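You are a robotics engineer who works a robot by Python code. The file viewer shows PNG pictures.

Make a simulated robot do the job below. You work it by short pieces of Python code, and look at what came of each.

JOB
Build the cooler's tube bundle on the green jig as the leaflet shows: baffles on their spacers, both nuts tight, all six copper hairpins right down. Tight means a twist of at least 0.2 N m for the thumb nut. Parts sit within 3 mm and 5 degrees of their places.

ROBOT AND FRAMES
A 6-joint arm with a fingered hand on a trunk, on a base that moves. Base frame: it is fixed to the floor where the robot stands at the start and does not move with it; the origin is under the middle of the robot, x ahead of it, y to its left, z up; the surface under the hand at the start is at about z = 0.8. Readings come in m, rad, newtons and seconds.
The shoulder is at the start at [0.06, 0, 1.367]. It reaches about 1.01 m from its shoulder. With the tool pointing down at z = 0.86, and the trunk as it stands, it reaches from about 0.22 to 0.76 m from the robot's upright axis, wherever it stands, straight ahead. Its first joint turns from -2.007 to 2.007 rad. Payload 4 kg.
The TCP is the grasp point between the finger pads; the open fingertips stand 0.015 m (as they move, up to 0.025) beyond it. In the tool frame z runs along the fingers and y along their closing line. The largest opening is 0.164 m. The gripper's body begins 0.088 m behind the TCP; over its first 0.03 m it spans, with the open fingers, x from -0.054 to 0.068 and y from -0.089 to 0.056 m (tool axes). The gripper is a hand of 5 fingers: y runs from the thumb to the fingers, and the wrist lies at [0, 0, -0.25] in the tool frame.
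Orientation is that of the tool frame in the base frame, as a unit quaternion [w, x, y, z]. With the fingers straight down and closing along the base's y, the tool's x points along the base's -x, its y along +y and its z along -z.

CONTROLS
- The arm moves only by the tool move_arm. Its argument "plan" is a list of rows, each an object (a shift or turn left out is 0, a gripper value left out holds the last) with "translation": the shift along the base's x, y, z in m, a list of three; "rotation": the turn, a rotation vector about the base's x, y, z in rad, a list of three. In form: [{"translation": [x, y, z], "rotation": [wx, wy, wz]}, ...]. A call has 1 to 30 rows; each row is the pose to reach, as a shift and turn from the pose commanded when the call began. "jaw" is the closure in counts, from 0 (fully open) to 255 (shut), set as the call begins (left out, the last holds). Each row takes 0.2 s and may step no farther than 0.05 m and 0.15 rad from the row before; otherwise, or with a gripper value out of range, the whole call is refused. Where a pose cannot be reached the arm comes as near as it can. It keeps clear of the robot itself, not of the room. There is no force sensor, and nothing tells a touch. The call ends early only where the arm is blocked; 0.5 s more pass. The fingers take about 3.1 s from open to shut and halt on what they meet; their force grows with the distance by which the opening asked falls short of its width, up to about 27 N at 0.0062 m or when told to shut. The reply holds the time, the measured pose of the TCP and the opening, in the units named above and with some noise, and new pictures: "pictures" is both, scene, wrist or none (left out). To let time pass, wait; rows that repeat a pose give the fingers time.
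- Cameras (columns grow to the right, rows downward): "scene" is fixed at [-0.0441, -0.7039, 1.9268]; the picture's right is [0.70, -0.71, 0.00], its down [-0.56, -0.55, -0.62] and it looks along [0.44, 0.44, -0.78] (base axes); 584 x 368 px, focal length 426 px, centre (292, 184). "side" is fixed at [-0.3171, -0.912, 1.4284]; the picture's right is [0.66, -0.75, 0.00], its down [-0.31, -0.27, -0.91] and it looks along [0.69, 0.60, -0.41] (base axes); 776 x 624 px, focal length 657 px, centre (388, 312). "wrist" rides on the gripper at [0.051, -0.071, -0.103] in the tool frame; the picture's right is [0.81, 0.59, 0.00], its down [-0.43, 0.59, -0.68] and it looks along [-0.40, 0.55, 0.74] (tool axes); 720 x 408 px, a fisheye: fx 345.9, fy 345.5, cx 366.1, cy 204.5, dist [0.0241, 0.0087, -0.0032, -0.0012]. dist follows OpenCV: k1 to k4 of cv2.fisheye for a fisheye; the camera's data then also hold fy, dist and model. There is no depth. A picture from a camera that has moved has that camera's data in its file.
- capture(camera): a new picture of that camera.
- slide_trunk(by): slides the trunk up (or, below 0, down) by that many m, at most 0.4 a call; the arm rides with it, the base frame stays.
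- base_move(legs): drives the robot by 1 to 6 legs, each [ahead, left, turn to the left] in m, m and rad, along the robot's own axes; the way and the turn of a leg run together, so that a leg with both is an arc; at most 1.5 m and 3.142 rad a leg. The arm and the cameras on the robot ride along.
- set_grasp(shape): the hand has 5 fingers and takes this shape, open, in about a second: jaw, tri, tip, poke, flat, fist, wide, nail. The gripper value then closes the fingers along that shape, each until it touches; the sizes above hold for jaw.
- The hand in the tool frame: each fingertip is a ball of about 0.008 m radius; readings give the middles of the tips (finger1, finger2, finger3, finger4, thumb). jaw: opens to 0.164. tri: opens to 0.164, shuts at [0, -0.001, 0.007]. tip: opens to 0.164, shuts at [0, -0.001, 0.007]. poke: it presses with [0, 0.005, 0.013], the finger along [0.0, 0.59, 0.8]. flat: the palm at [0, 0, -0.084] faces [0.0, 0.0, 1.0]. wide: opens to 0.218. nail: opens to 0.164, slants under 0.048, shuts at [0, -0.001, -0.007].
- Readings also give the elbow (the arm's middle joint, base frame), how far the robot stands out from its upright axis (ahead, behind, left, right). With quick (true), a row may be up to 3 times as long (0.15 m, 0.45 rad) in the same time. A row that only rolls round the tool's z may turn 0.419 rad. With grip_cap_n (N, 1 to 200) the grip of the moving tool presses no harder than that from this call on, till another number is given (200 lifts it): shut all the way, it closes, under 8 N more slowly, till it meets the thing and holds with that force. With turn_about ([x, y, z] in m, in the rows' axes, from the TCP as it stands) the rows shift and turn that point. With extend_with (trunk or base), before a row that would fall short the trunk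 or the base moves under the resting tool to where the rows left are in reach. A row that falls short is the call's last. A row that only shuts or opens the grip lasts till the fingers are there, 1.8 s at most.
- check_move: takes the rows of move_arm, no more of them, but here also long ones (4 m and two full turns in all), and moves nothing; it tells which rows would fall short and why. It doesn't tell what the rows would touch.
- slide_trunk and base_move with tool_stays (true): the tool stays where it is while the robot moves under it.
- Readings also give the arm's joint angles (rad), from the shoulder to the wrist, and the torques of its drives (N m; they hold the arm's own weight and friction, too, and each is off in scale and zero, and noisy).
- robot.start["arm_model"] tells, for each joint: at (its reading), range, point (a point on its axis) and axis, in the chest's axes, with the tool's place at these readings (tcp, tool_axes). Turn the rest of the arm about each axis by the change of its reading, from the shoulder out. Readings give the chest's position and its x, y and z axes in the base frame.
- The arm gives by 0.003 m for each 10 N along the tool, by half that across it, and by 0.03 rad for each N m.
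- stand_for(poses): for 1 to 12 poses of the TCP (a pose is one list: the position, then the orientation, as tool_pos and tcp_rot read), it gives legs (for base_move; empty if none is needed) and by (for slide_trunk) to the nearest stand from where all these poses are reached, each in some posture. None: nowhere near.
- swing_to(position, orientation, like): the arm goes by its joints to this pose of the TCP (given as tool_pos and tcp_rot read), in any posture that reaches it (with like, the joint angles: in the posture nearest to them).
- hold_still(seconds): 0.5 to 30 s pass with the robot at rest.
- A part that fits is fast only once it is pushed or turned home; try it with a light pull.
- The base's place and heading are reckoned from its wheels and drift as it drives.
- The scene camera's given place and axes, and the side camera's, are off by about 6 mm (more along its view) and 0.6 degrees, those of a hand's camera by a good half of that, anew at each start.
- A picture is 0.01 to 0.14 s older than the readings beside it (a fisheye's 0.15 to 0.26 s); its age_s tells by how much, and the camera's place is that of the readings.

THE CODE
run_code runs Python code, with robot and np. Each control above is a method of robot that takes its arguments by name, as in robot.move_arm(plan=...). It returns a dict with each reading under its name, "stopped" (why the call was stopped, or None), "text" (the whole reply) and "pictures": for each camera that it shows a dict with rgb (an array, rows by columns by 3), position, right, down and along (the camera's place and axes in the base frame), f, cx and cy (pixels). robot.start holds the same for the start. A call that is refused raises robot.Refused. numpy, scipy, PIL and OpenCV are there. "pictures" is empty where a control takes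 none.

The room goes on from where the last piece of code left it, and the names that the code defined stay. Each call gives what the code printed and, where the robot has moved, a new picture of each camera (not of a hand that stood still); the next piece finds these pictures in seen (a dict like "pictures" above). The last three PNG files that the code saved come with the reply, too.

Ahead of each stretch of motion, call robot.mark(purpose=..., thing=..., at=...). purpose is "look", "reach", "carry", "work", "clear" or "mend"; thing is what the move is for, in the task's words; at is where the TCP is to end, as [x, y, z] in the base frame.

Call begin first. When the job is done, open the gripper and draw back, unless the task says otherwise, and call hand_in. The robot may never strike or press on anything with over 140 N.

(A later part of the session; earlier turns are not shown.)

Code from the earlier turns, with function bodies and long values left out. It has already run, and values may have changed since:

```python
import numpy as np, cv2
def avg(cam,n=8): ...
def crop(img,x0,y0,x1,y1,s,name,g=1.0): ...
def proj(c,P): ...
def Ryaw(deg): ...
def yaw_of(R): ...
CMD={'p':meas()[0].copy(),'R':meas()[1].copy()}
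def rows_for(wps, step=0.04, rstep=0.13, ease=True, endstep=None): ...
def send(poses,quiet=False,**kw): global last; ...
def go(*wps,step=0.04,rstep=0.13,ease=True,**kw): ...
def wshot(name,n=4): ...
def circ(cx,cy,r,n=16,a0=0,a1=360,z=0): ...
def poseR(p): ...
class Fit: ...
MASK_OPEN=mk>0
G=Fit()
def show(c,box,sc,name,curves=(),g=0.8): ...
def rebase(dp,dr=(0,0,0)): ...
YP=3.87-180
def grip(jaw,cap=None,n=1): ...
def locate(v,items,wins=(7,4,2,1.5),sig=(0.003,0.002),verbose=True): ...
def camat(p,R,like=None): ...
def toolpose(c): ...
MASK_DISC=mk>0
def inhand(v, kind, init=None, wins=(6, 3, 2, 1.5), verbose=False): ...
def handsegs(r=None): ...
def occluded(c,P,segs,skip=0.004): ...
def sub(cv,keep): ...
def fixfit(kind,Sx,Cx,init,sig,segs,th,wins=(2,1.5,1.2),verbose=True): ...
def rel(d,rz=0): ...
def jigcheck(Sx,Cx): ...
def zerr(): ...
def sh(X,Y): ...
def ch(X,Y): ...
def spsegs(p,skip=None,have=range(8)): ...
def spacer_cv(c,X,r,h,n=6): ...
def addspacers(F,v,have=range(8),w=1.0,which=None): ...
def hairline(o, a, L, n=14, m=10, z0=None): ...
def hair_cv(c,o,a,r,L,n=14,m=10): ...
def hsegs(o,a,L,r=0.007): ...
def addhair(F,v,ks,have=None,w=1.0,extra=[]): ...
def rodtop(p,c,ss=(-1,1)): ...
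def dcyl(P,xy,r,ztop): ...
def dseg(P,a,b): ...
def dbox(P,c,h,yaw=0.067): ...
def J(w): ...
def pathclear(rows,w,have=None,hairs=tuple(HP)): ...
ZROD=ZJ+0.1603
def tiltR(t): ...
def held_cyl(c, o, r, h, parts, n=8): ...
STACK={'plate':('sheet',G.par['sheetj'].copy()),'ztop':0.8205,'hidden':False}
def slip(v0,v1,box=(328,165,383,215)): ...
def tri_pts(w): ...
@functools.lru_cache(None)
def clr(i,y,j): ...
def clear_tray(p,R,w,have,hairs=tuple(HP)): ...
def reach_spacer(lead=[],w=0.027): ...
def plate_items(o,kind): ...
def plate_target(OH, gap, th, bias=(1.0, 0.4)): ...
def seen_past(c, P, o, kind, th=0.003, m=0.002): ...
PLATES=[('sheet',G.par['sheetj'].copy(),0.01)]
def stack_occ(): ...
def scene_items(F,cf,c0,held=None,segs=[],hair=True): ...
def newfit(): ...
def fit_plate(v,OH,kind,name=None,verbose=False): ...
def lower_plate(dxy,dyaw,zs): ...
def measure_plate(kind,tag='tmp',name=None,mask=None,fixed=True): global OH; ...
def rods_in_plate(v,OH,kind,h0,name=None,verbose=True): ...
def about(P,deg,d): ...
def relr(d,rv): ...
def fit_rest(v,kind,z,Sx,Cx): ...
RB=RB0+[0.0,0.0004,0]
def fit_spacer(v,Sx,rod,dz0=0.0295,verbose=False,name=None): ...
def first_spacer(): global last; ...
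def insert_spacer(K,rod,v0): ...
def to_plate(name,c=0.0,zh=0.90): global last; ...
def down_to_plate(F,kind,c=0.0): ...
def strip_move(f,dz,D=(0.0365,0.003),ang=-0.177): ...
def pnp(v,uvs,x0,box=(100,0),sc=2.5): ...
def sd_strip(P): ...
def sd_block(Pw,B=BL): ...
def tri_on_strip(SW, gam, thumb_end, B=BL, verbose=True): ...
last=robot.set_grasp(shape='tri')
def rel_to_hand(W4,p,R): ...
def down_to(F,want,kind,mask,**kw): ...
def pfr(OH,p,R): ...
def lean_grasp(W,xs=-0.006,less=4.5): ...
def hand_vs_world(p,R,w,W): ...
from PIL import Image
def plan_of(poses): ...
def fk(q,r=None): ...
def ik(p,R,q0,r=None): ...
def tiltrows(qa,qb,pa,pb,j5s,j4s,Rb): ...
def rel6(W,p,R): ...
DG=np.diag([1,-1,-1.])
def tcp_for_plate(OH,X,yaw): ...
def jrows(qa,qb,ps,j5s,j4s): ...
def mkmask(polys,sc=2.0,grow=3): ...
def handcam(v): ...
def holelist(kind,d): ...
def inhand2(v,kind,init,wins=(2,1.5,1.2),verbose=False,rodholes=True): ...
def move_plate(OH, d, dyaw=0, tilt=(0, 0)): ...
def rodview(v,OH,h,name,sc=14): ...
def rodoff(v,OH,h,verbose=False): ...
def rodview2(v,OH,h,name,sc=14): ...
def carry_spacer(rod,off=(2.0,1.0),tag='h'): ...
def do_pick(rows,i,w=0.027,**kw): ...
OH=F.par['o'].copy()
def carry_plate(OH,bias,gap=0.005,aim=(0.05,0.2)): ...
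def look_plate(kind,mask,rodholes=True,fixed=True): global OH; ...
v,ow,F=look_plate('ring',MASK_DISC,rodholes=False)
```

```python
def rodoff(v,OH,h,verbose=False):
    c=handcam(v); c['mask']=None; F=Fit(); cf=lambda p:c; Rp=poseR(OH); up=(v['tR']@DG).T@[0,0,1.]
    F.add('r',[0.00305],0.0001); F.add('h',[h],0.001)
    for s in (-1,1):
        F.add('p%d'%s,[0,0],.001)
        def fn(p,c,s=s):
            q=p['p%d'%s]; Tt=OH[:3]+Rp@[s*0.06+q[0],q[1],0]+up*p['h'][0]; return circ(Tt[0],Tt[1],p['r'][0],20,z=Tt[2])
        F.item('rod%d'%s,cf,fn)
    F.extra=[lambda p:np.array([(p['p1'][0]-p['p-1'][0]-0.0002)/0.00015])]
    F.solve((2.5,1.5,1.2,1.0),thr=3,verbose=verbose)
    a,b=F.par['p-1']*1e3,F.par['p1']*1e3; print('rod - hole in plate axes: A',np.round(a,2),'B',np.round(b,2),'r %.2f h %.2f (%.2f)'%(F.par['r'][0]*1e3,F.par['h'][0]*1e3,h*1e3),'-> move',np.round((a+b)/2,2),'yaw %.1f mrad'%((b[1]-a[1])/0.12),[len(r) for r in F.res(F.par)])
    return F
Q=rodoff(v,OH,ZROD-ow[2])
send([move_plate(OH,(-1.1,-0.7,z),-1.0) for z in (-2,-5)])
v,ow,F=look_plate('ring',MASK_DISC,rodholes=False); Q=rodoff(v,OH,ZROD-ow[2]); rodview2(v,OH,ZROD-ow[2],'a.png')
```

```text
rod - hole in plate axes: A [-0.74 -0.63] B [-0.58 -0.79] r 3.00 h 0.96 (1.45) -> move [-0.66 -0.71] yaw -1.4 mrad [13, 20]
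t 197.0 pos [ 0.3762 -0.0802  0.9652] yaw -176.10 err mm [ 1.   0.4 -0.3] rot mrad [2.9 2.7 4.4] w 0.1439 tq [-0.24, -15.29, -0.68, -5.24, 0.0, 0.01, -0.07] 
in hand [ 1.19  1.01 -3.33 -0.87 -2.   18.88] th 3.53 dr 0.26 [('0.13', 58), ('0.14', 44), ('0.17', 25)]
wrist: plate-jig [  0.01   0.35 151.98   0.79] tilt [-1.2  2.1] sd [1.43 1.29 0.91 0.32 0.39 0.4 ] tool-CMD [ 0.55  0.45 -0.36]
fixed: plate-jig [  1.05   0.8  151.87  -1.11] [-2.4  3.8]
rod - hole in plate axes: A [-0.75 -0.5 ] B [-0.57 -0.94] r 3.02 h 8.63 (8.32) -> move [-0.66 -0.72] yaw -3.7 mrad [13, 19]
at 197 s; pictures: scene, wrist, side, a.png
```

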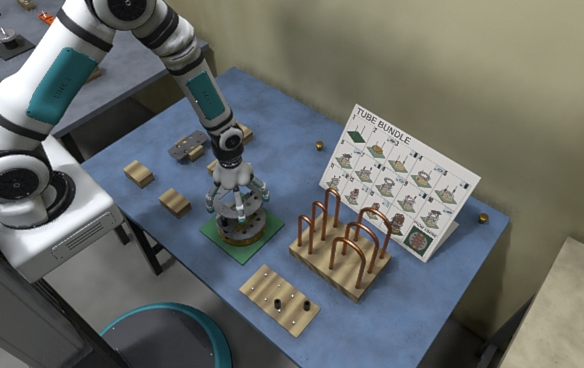

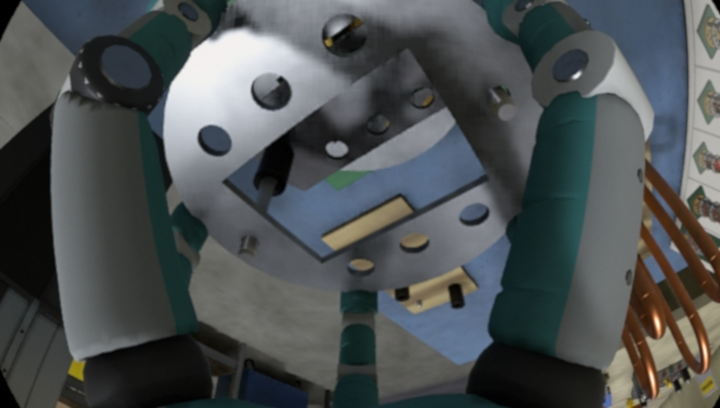

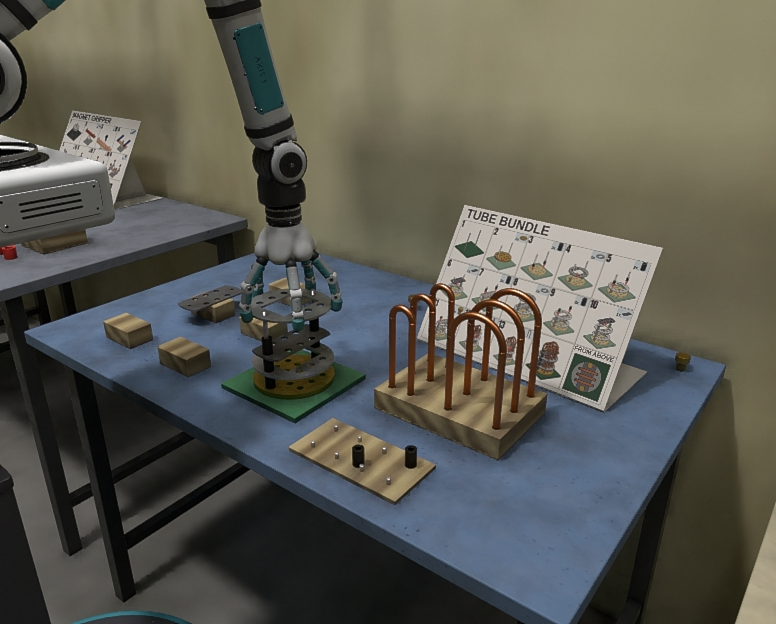

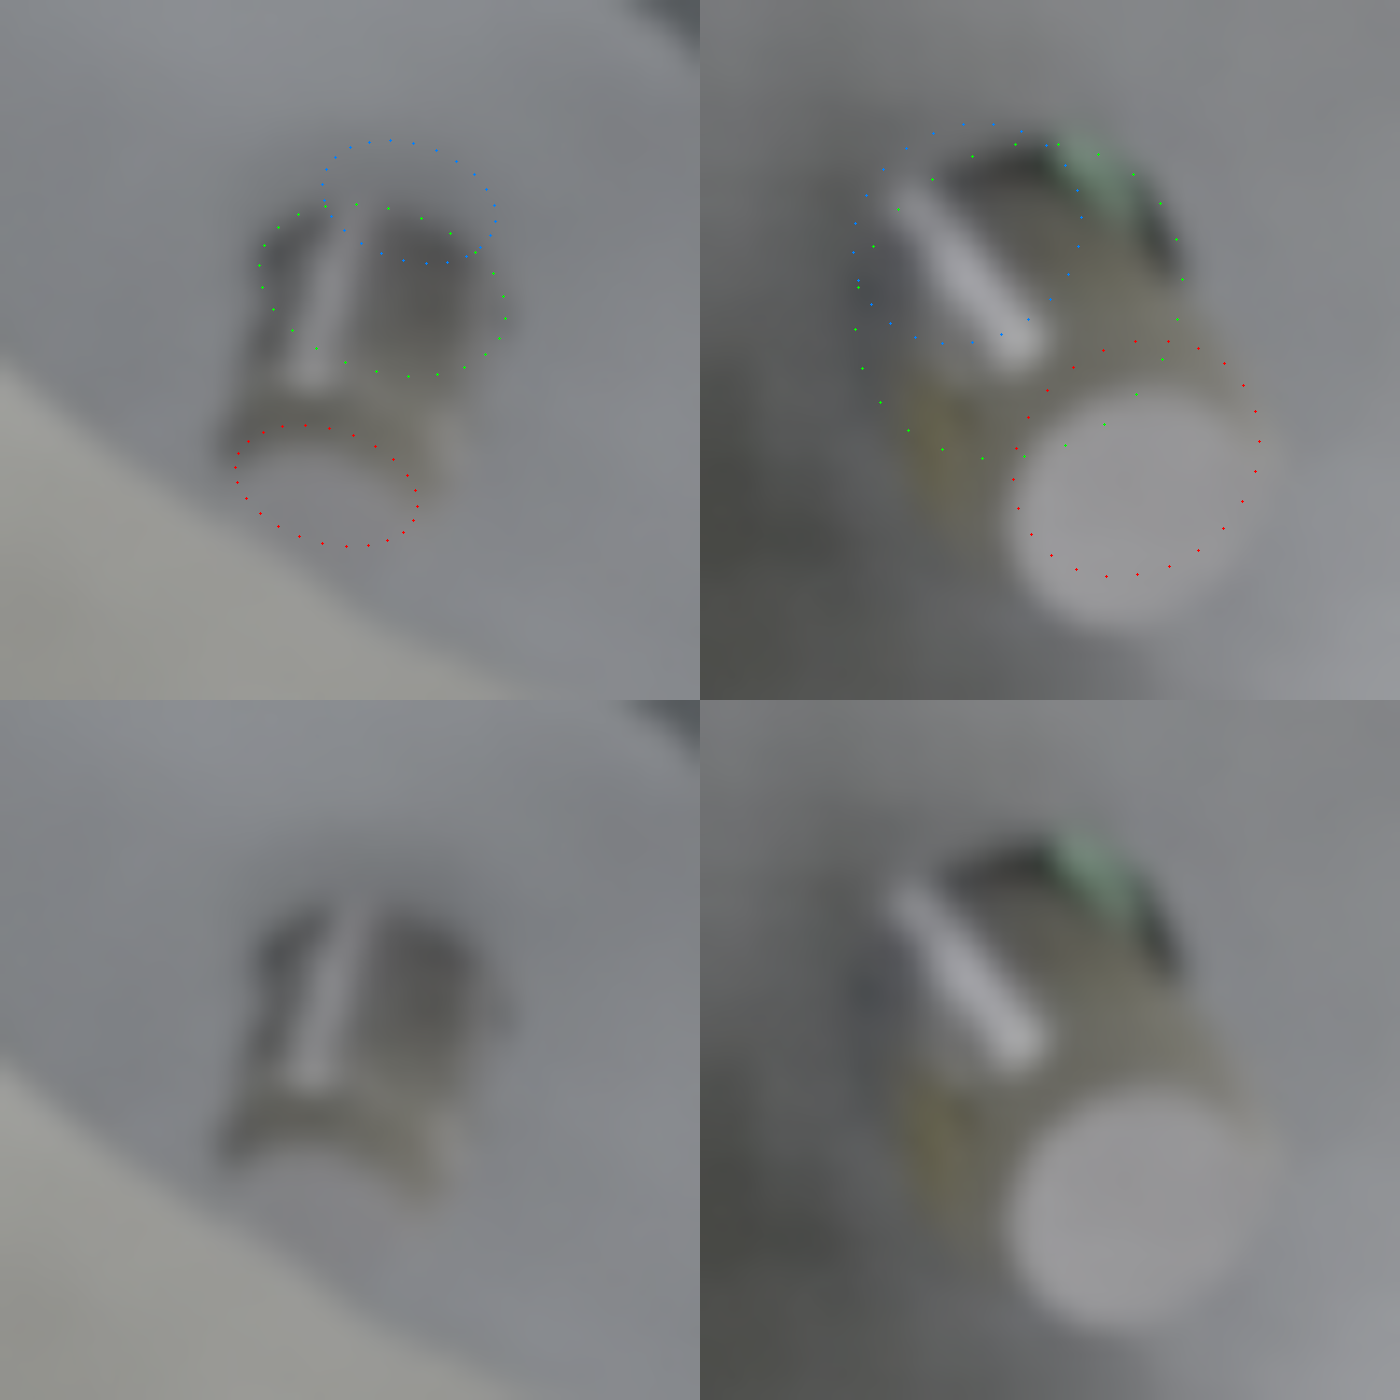

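```python
send([move_plate(OH,(-0.65,-0.75,z),-3.0) for z in (-1,-2)])
v,ow,F=look_plate('ring',MASK_DISC,rodholes=False); Q=rodoff(v,OH,ZROD-ow[2]); rodview2(v,OH,ZROD-ow[2],'a.png')
```

```text
t 197.9 pos [ 0.3753 -0.0804  0.9622] yaw -176.67 err mm [ 0.7  1.  -1.3] rot mrad [-4.8 -3.6 -2.8] w 0.1438 tq [0.08, -14.73, -0.71, -5.62, -0.01, -0.01, -0.09] 
in hand [ 1.2   1.13 -3.19 -0.5  -4.02 17.94] th 3.49 dr 0.25 [('0.12', 58), ('0.11', 45), ('0.14', 23)]
wrist: plate-jig [ -0.95   0.19 150.4   -7.2 ] tilt [-11.8  -3.2] sd [1.35 1.32 0.96 0.33 0.38 0.41] tool-CMD [ 0.22  0.95 -0.07]
fixed: plate-jig [ -0.13   0.23 150.14  -8.26] [-11.7  -2.3]
rod - hole in plate axes: A [ 0.29 -0.82] B [0.5  0.21] r 2.95 h 10.38 (9.90) -> move [ 0.4  -0.31] yaw 8.6 mrad [18, 20]
at 198 s; pictures: scene, wrist, side, a.png
```

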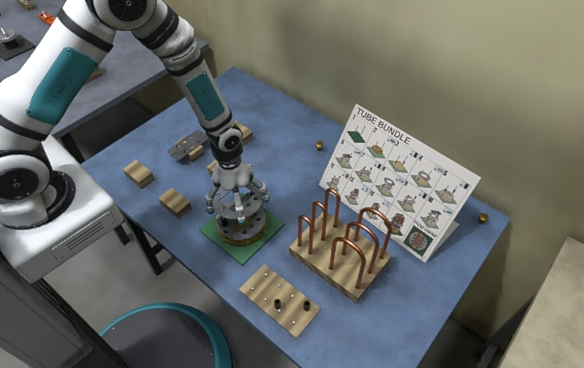

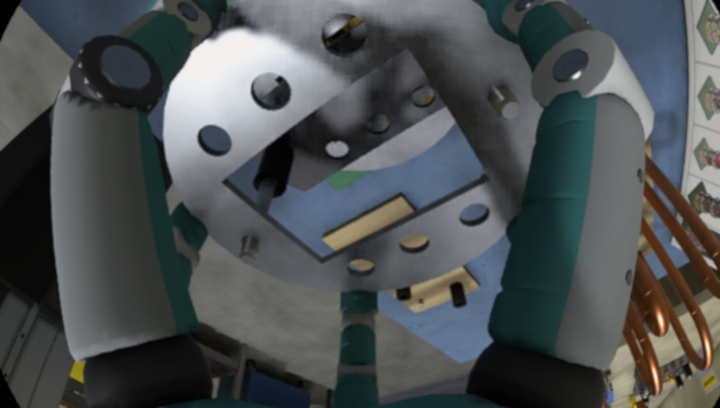

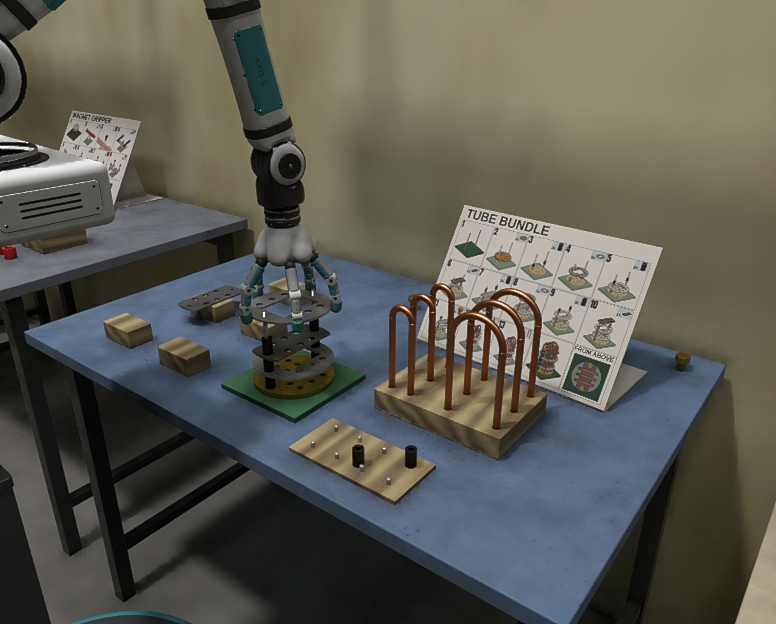

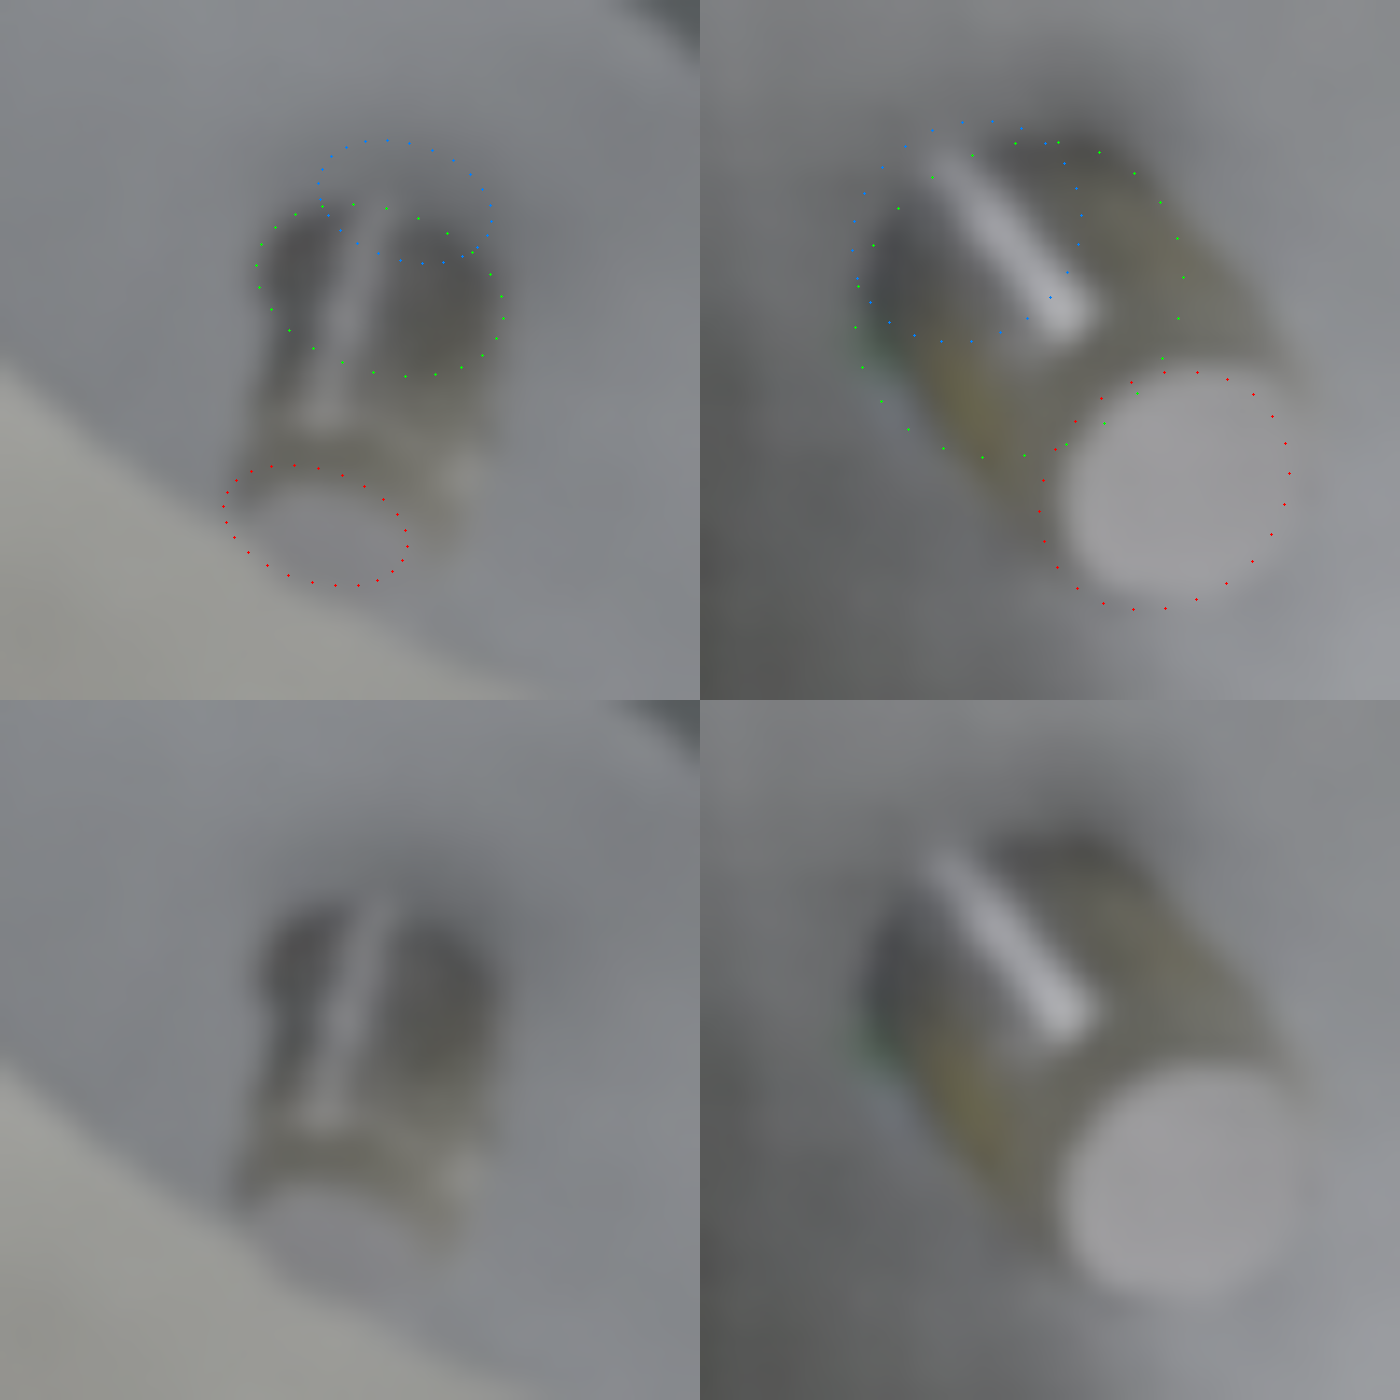

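```python
send([move_plate(OH,(0.1,-0.35,z),2.5) for z in (-0.3,-0.8,-2.5,-4.5)])
v,ow,F=look_plate('ring',MASK_DISC,rodholes=False,fixed=False); Q=rodoff(v,OH,ZROD-ow[2]); print(zerr())
```

```text
t 199.2 pos [ 0.376  -0.0821  0.96  ] yaw -176.33 err mm [ 1.3 -0.4  1. ] rot mrad [-0.7 -9.5  0.8] w 0.1435 tq [0.7, -13.24, -0.57, -3.22, -0.02, 0.68, -0.02] 
in hand [ 1.25  1.31 -2.7  -0.7  -5.44 10.53] th 3.42 dr 0.23 [('0.12', 58), ('0.12', 44), ('0.19', 21)]
wrist: plate-jig [ -0.62  -0.5  148.53  -3.93] tilt [ -6.1 -18.7] sd [1.39 1.31 0.92 0.34 0.38 0.42] tool-CMD [0.39 0.42 2.05]
rod - hole in plate axes: A [-0.18 -0.68] B [0.   0.05] r 3.04 h 11.30 (11.77) -> move [-0.09 -0.32] yaw 6.1 mrad [11, 19]
1.019799736412752
at 199 s; pictures: scene, wrist, side
```

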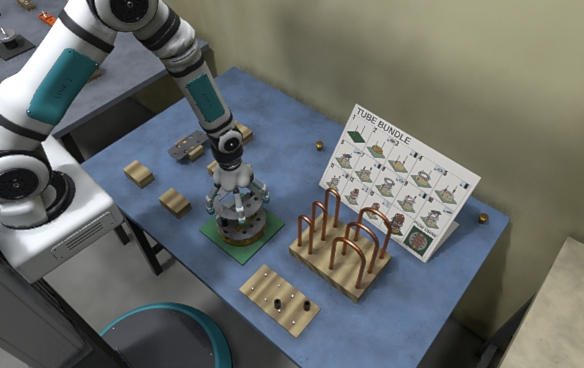

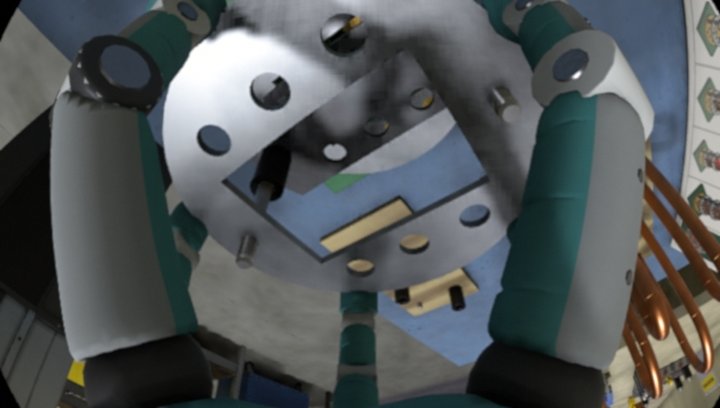

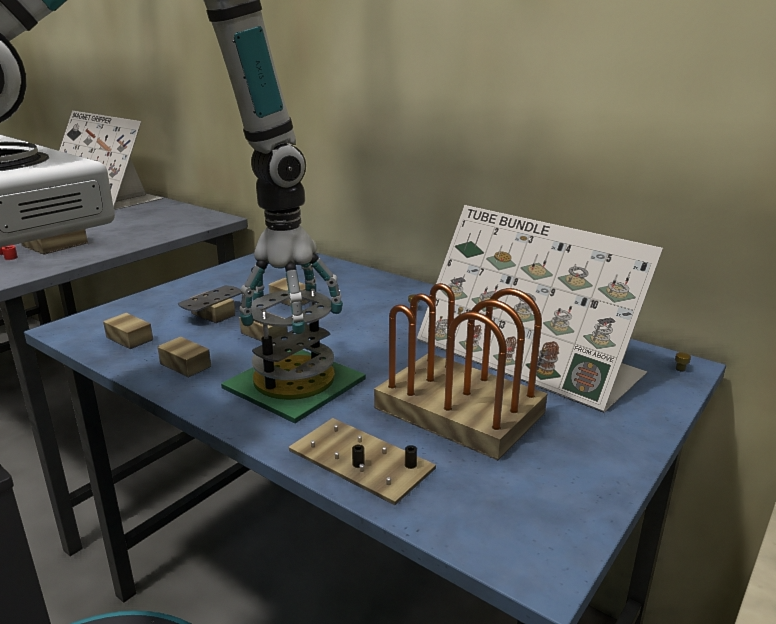

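```python
v,ow,F=look_plate('ring',MASK_DISC,rodholes=False,fixed=True); Q=rodoff(v,OH,ZROD-ow[2]); rodview2(v,OH,Q.par['h'][0],'a.png'); print(last['fingertips'])
Sx=avg('side',12); crop(Sx['rgbf'],235,270,345,350,12,'b.png',0.7)
```

```text
in hand [ 1.24  1.3  -2.71 -0.47 -5.81 10.26] th 3.44 dr 0.24 [('0.12', 59), ('0.14', 45), ('0.17', 22)]
wrist: plate-jig [ -0.48  -0.41 148.53  -4.11] tilt [ -7.1 -19. ] sd [1.39 1.27 0.93 0.33 0.38 0.42] tool-CMD [0.55 0.52 2.07]
fixed: plate-jig [  0.53   0.02 147.97  -5.96] [ -7.4 -17.6]
rod - hole in plate axes: A [-0.17 -0.63] B [0.02 0.08] r 3.04 h 11.35 (11.77) -> move [-0.08 -0.28] yaw 5.9 mrad [10, 19]
[[0.0767, -0.0247, 0.0071], [0.0465, 0.0628, 0.0069], [-0.0449, 0.0632, 0.0073], [-0.0753, -0.0249, 0.0077], [0.0002, -0.0813, 0.0076]]
at 199 s; pictures: a.png, b.png
```

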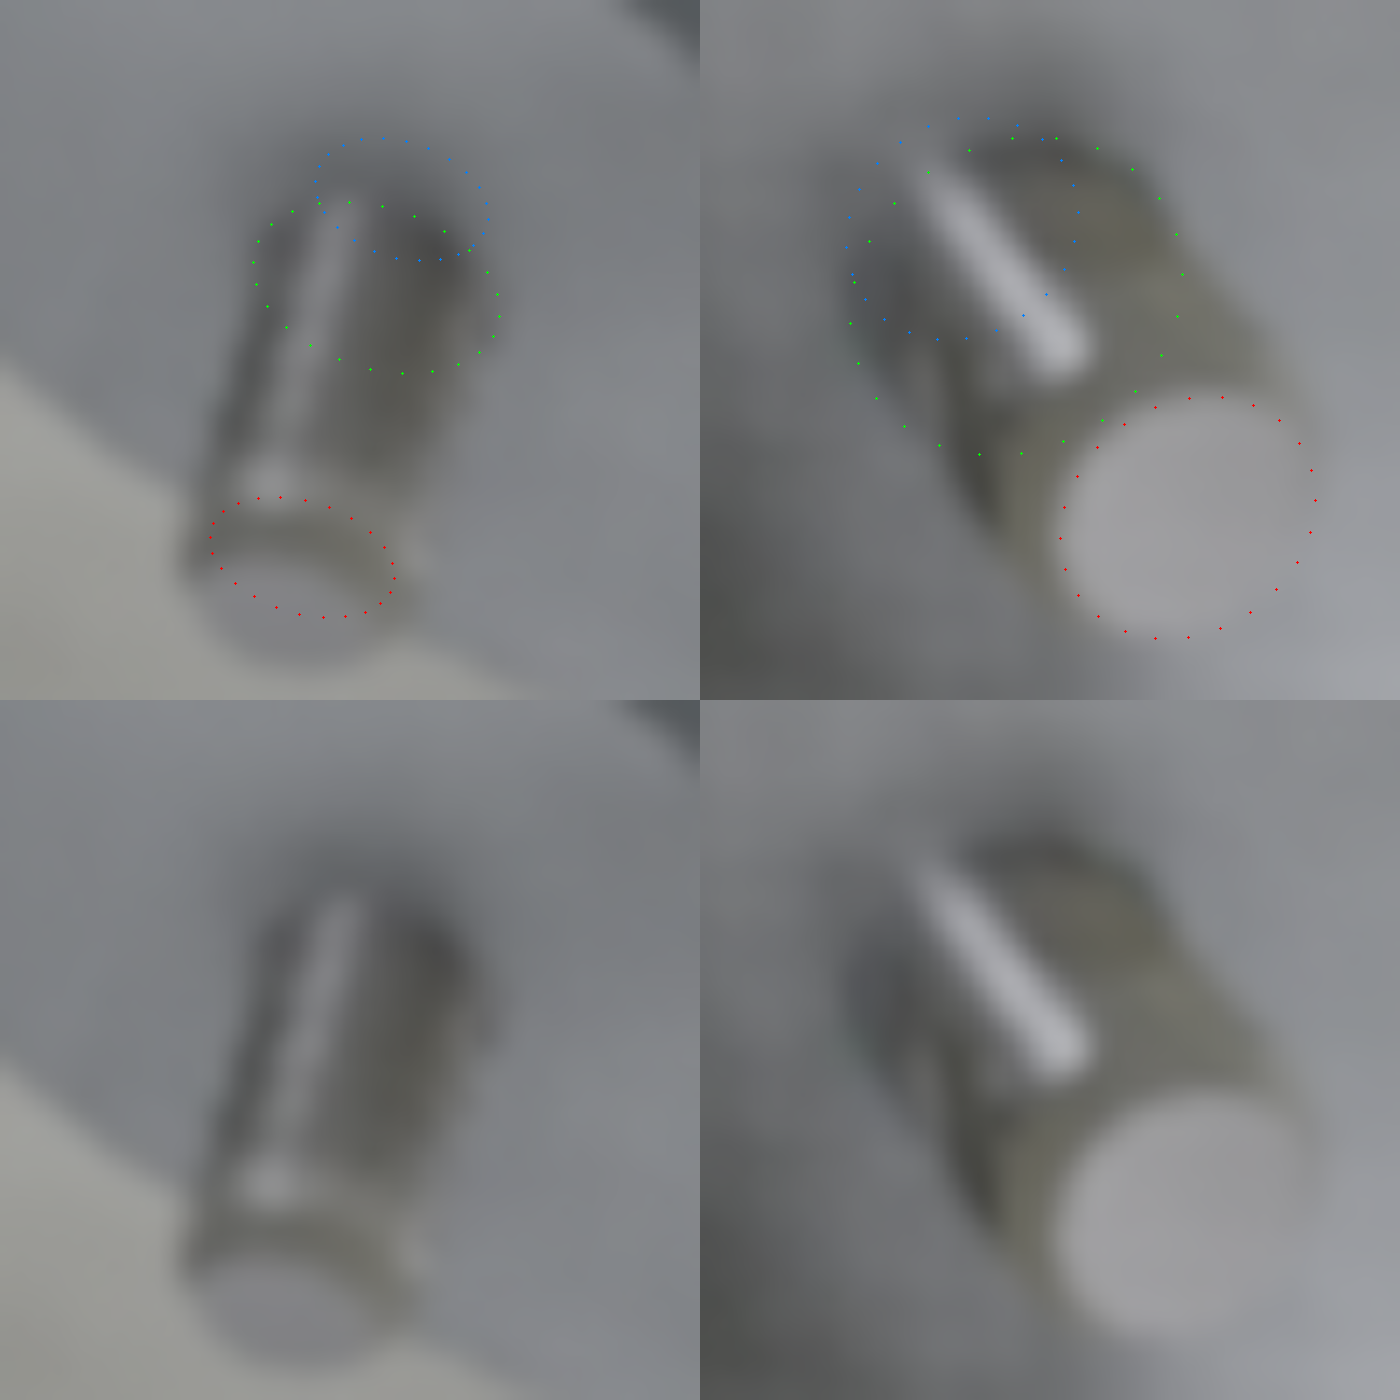

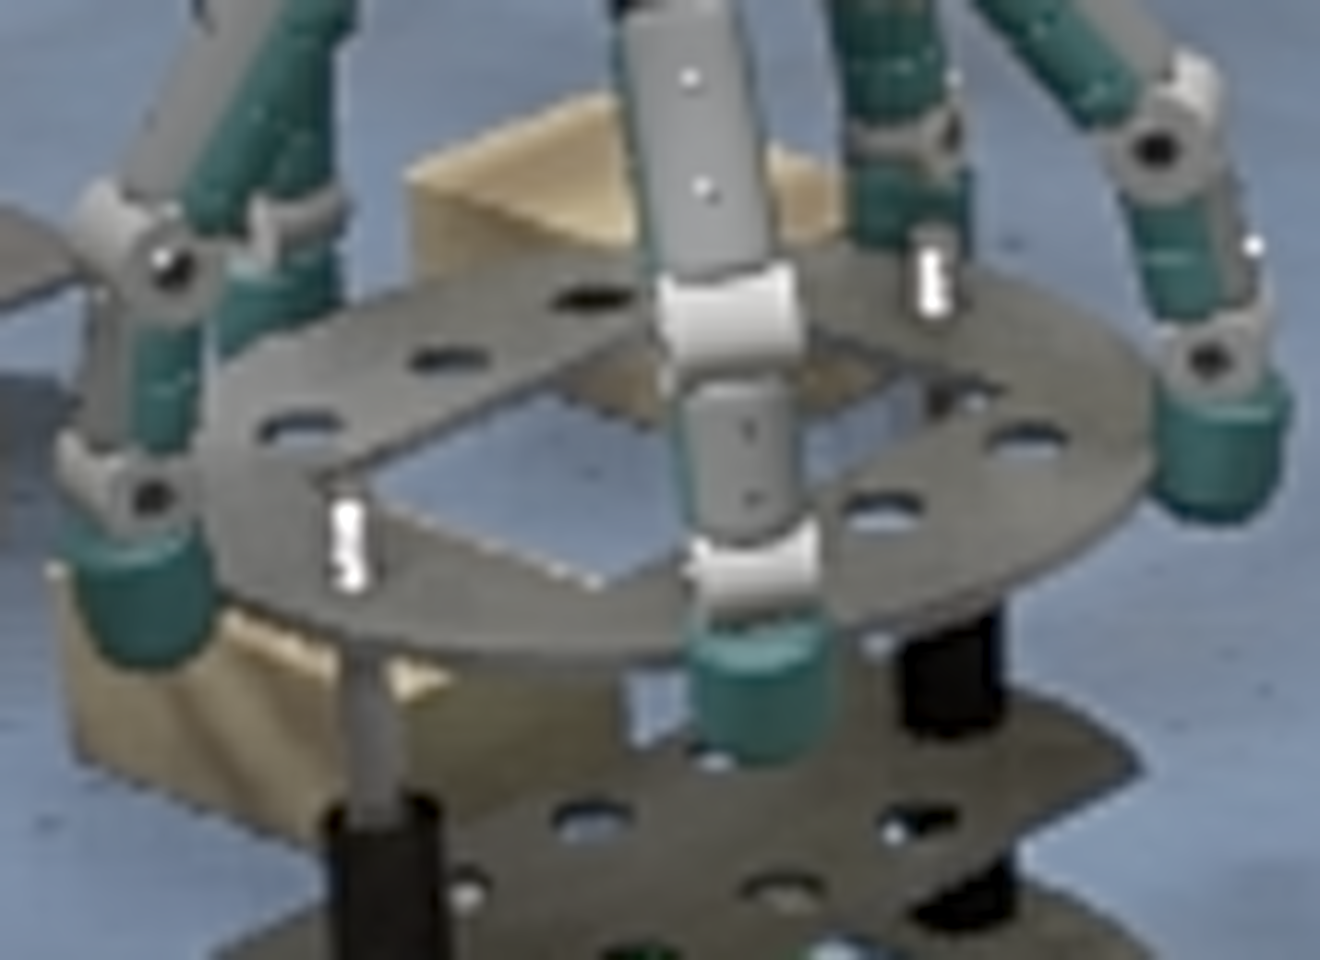

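```python
def rodoff(v,OH,h,verbose=False,sh=0.001,name=None):
    c=handcam(v); c['mask']=None; F=Fit(); cf=lambda p:c; Rp=poseR(OH); up=(v['tR']@DG).T@[0,0,1.]
    F.add('r',[0.00305],0.0001); F.add('h',[h],sh)
    for s in (-1,1):
        F.add('p%d'%s,[0,0],.001)
        def fn(p,c,s=s):
            q=p['p%d'%s]; D=Rp@[s*0.06+q[0],q[1],0]; Tt=OH[:3]+D+up*(p['h'][0]-up@D); return circ(Tt[0],Tt[1],p['r'][0],20,z=Tt[2])
        F.item('rod%d'%s,cf,fn)
    F.extra=[lambda p:np.array([(p['p1'][0]-p['p-1'][0]-0.0002)/0.00015])]
    F.solve((2.5,1.5,1.2,1.0),thr=2,verbose=verbose)
    a,b=F.par['p-1']*1e3,F.par['p1']*1e3; print('rod - hole in plate axes: A',np.round(a,2),'B',np.round(b,2),'r %.2f h %.2f (%.2f)'%(F.par['r'][0]*1e3,F.par['h'][0]*1e3,h*1e3),'-> move',np.round((a+b)/2,2),'yaw %.1f mrad'%((b[1]-a[1])/0.12),[len(r) for r in F.res(F.par)])
    if name:
        ims=[]
        for s,it in zip((-1,1),F.items):
            P=it[2](F.par,c)[0]; B=OH[:3]+Rp@[s*0.06,0,0]; u=proj(c,(B+up*h/2)[None])[0]; x0,y0=int(u[0])-25,int(u[1])-25
            ims.append(show(c,(x0,y0,x0+50,y0+50),14,None,[P,circ(0,0,0.0042,24)[0]@Rp.T+B],0.6))
        Image.fromarray(np.hstack(ims)).save(name)
    return F
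Q=rodoff(v,OH,0.0122,True,name='a.png')
```

```text
rod-1:19/20,0.14 rod1:18/20,0.07
r [2.97] +- [0.03]
h [12.59] +- [0.13]
p-1 [-0.29 -0.09] +- [0.14 0.13]
p1 [-0.09  0.33] +- [0.05 0.1 ]
rod - hole in plate axes: A [-0.29 -0.09] B [-0.09  0.33] r 2.97 h 12.59 (12.20) -> move [-0.19  0.12] yaw 3.5 mrad [19, 18]
at 199 s; pictures: a.png
```

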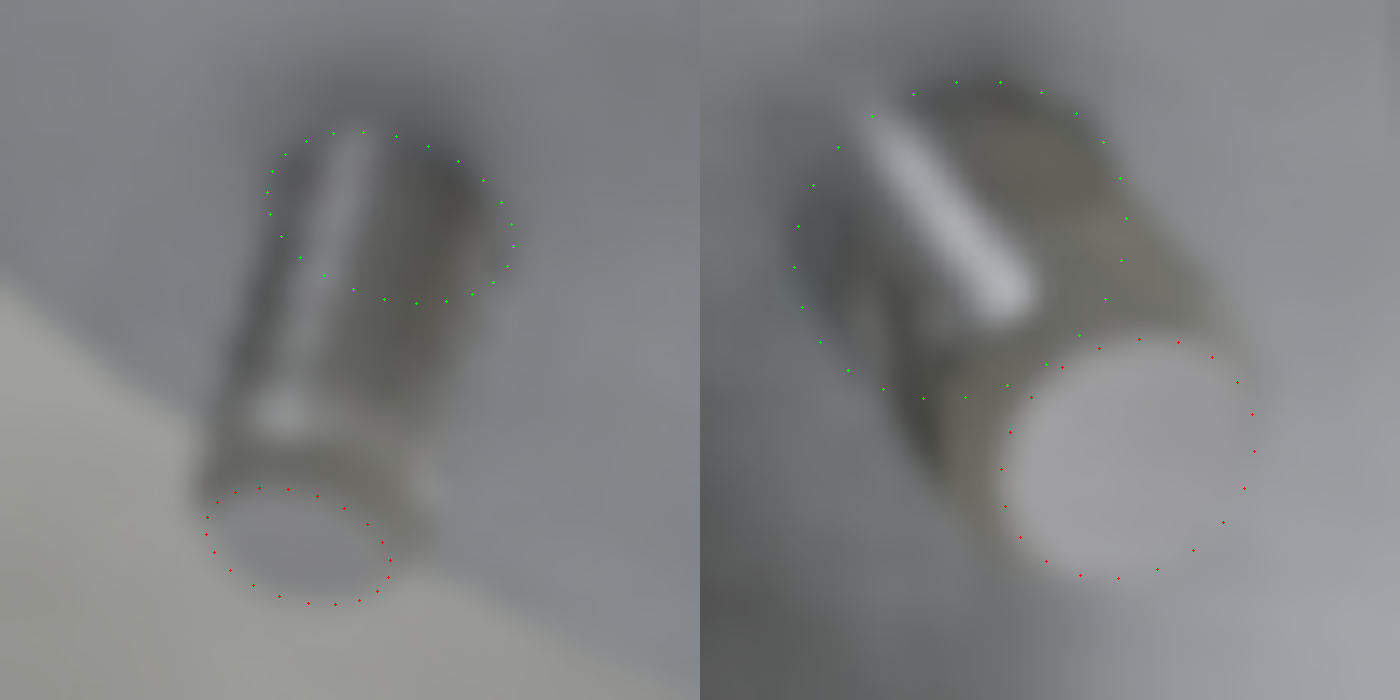

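```python
send([move_plate(OH,d,yw) for d,yw in (((0,0.1,0.9),2),((0,0.3,0.9),5),((0,0.3,-0.3),5),((0,0.3,-1.5),5))])
v,ow,F=look_plate('ring',MASK_DISC,rodholes=False,fixed=False); Q=rodoff(v,OH,ZROD-ow[2]); print(zerr())
```

```text
t 200.6 pos [ 0.3756 -0.0814  0.9574] yaw -175.99 err mm [ 0.9  0.1 -0.1] rot mrad [ 1.2 -5.4  1.8] w 0.1434 tq [-0.72, -13.6, -0.53, -3.87, -0.23, 0.82, -0.06] 
in hand [ 1.3   1.26 -2.9  -0.22 -7.98 17.46] th 3.39 dr 0.22 [('0.16', 58), ('0.14', 45), ('0.32', 22)]
wrist: plate-jig [ -1.15  -0.15 144.57  -3.14] tilt [-9.7 -5.6] sd [1.45 1.28 0.92 0.32 0.38 0.42] tool-CMD [-0.18  0.52 -0.2 ]
rod - hole in plate axes: A [ 0.15 -0.62] B [ 0.34 -0.21] r 2.97 h 15.46 (15.73) -> move [ 0.24 -0.42] yaw 3.4 mrad [18, 20]
-0.08020026358723786
at 201 s; pictures: scene, wrist, side
```

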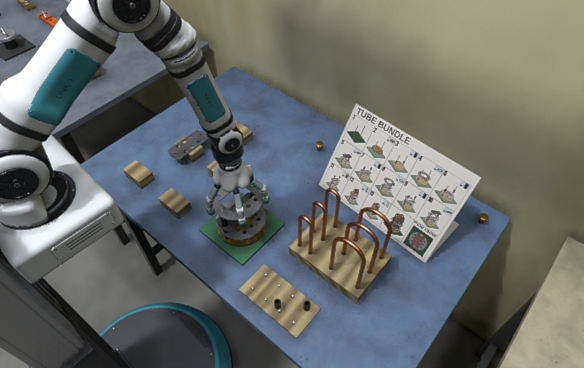

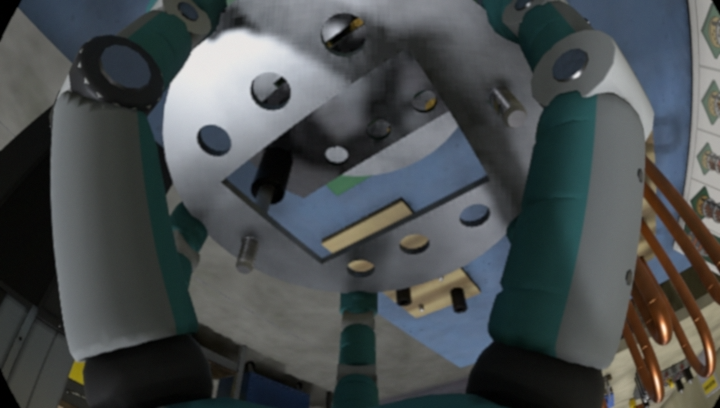

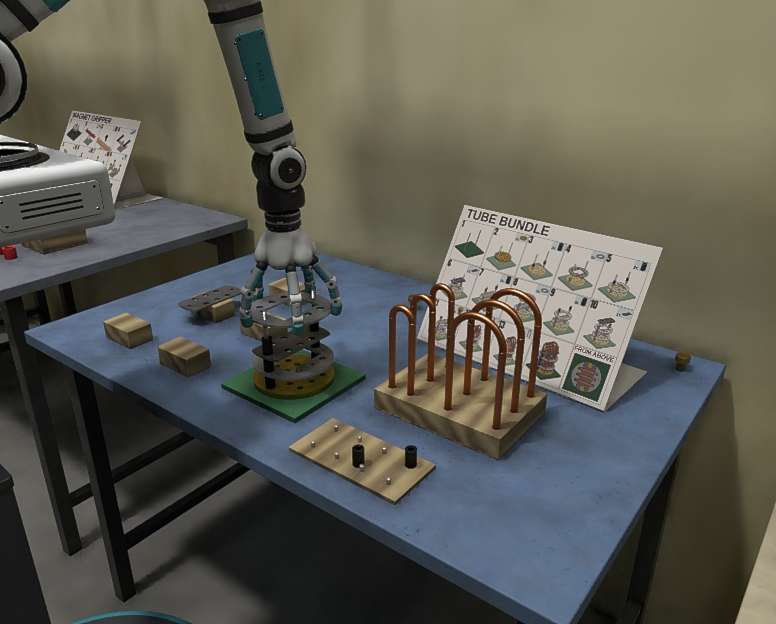

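```python
send([move_plate(OH,(0.8,-0.3,z),1,(5,0)) for z in (-2,-9,-18,-26,-30,-31.5)])
v,ow,F=look_plate('ring',MASK_DISC,rodholes=False,fixed=True); print(zerr())
```

```text
t 202.3 pos [ 0.3751 -0.0811  0.9256] yaw -175.99 err mm [-0.4  0.7 -0.4] rot mrad [-5.9 -3.5  0.8] w 0.1435 tq [0.13, -14.56, -0.59, -4.98, -0.16, -0.25, -0.03] 
in hand [  1.08   1.41  -2.79  -3.59 -10.02  21.66] th 3.36 dr 0.19 [('0.13', 60), ('0.14', 43), ('0.23', 21)]
wrist: plate-jig [  0.77  -0.21 114.57  -2.03] tilt [-9.7  1.3] sd [1.14 0.84 0.83 0.12 0.26 0.17] tool-CMD [1.19 0.62 1.2 ]
fixed: plate-jig [  0.7    0.02 113.47  -0.17] [-9.8  0.6]
-0.37345522356246885
at 202 s; pictures: scene, wrist, side
```

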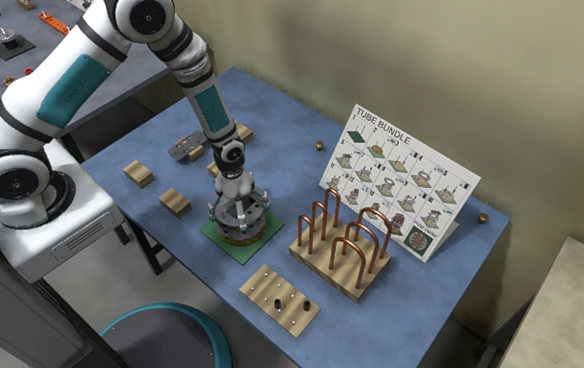

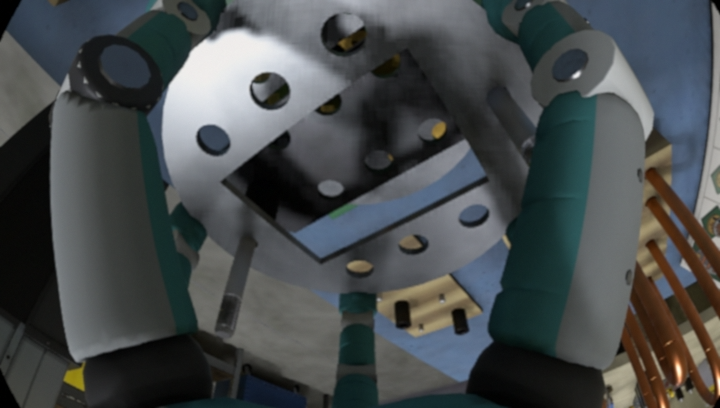

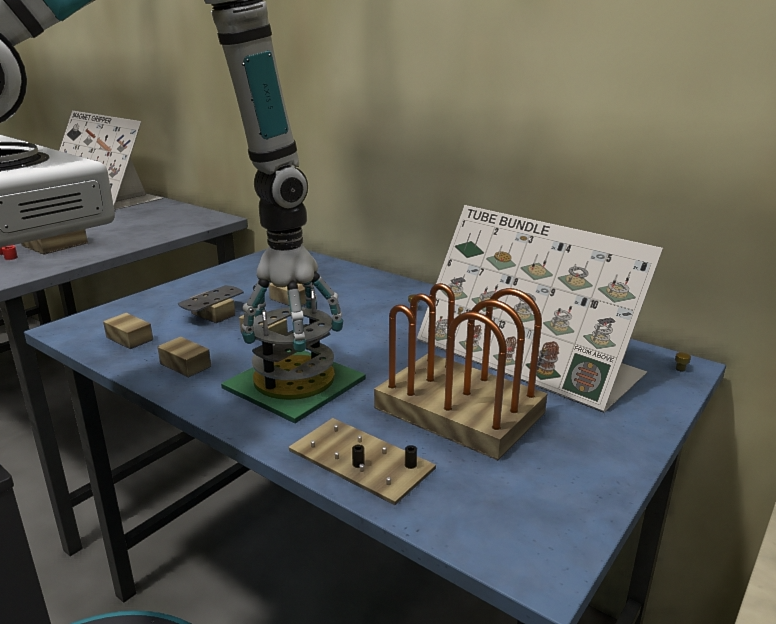

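```python
robot.mark(purpose='clear',thing='ring baffle',at=[0.376,-0.082,1.0])
send([move_plate(OH,(-0.3,0,-0.5),0)],jaw=0)
p0=CMD['p'].copy(); R=CMD['R']
go((np.r_[p0[:2],1.0],Ryaw(YP)),step=0.03)
v=wshot('tmp',6); v['mask']=MASK_OPEN; Sx=avg('side',6); Cx=avg('scene',6)
o=fit_rest(v,'ring',0.9228,Sx,Cx); print(o); crop(Sx['rgbf'],220,260,360,410,7,'b.png',0.7)
```

```text
t 203.7 pos [ 0.3762 -0.0811  0.9256] yaw -175.87 err mm [1.  0.7 0.1] rot mrad [-3.9 -3.4  2.8] w 0.164 tq [-0.74, -14.87, -0.92, -3.75, -0.12, -0.02, -0.01] 
t 204.9 pos [ 0.3763 -0.08    1.0016] yaw -175.99 err mm [1.1 1.8 1.6] rot mrad [  0.3 -10.    2.5] w 0.1637 tq [0.28, -12.76, -0.1, -6.08, 0.01, 0.2, -0.02] 
wrist rest [  0.41  -0.28 112.8   -1.72  -2.82   1.51] [0.06 0.07 0.17 1.15 2.11 1.67]
fixed rest [  0.6   -0.01 112.68   1.91   0.4    1.32]
[ 0.3774 -0.0797  0.9226  0.0653 -0.0028  0.0015]
at 205 s; pictures: scene, wrist, side, b.png
```

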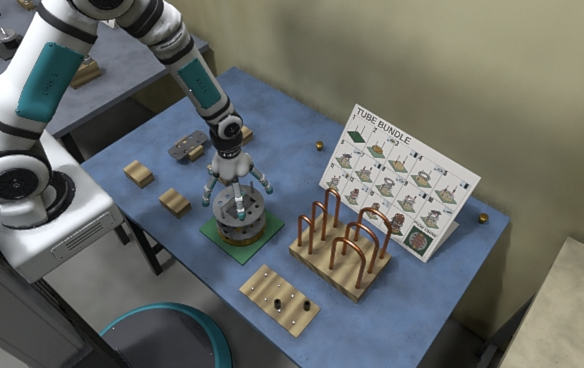

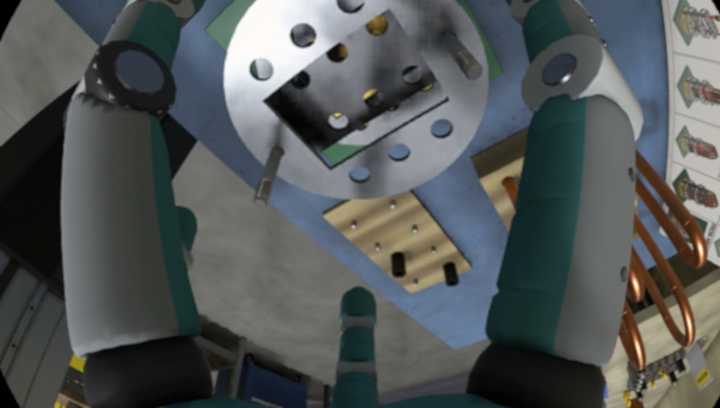

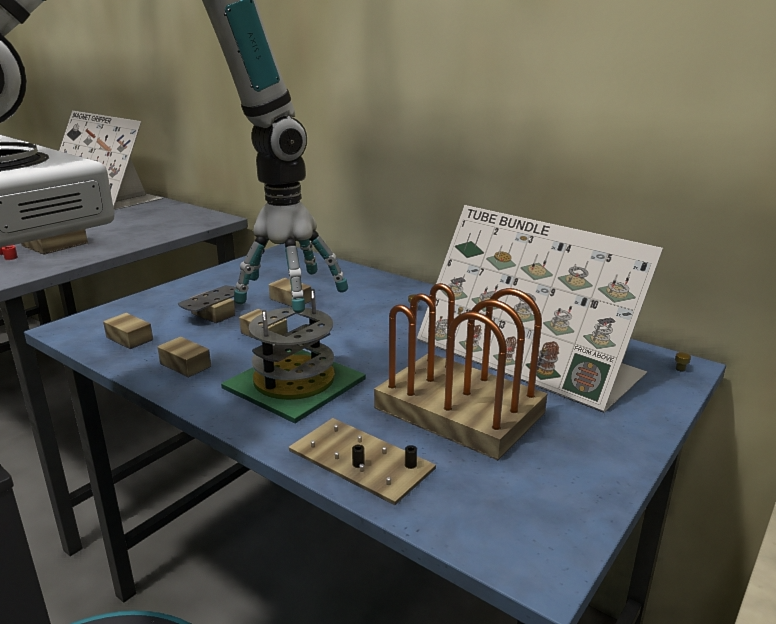

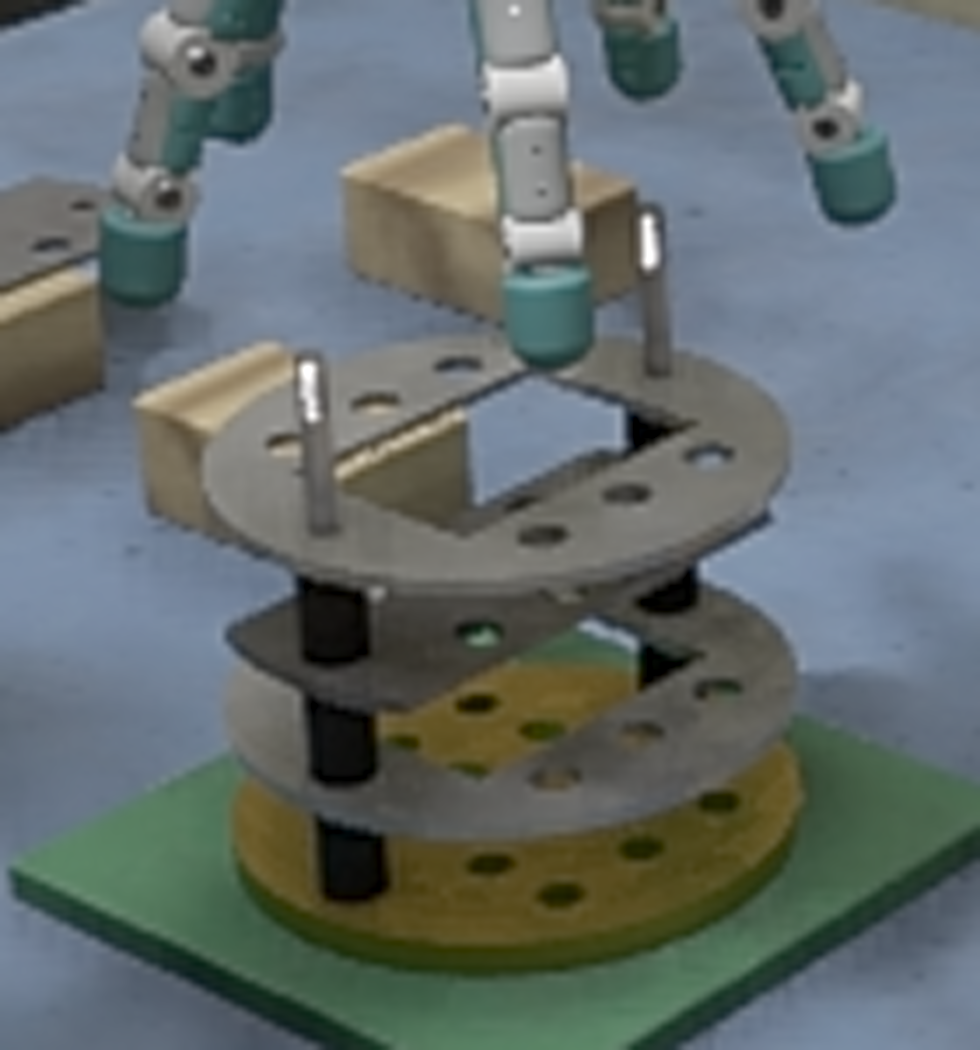

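```python
PLATES.append(('ring',o.copy(),0.004)); STACK['ztop']=0.9226
first_spacer()
K=carry_spacer(RB,off=(1.5,1.2),tag='h')
```

```text
least clearance 14.7 mm rod row 4 of 17
t 212.6 pos [ 0.2709 -0.3443  0.8345] yaw -86.03 err mm [-0.3 -0.2 -1. ] rot mrad [-1.5  1.4 -0.5] w 0.0257 tq [0.27, -16.76, -0.52, -3.64, -0.03, 0.1, 0.03] 
t 213.7 pos [ 0.2706 -0.3431  0.8356] yaw -86.03 err mm [-0.6  1.   0.1] rot mrad [-1.5  1.4 -0.5] w 0.0115 tq [0.41, -15.79, -0.24, -4.45, -0.07, 0.16, 0.01] 
tips [[0.107, -0.0354, -0.0061], [0.0103, 0.0141, 0.0072], [-0.0079, 0.0116, 0.0076], [-0.1101, -0.0357, -0.008], [-0.0001, -0.0135, 0.0076]] radii [0.1127 0.0175 0.014  0.1157 0.0135]
least clearance 17.6 mm rod row 6 of 13
least clearance 16.4 mm rod row 5 of 12
least clearance 17.6 mm rod row 8 of 15
t 217.8 pos [ 0.4368 -0.0762  1.0055] yaw -85.95 err mm [ 1.3  0.  -0.5] rot mrad [2.8 0.1 0.9] w 0.0121 tq [-0.03, -15.07, -0.23, -6.81, 0.08, 0.05, -0.11] 
bore px [364. 186.]
spacer bottom-rod [2.45 1.71 7.37] +- [0.2  0.15 0.25 4.28 5.67] tilt [-73. -29.] tool-CMD [ 2.65  0.43 -0.01] [('st', 14, 0.32), ('sb', 16, 0.11), ('bore', 20, 0.29), ('S', 28, 0.24)]
at 218 s; pictures: scene, wrist, side, a.png
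```

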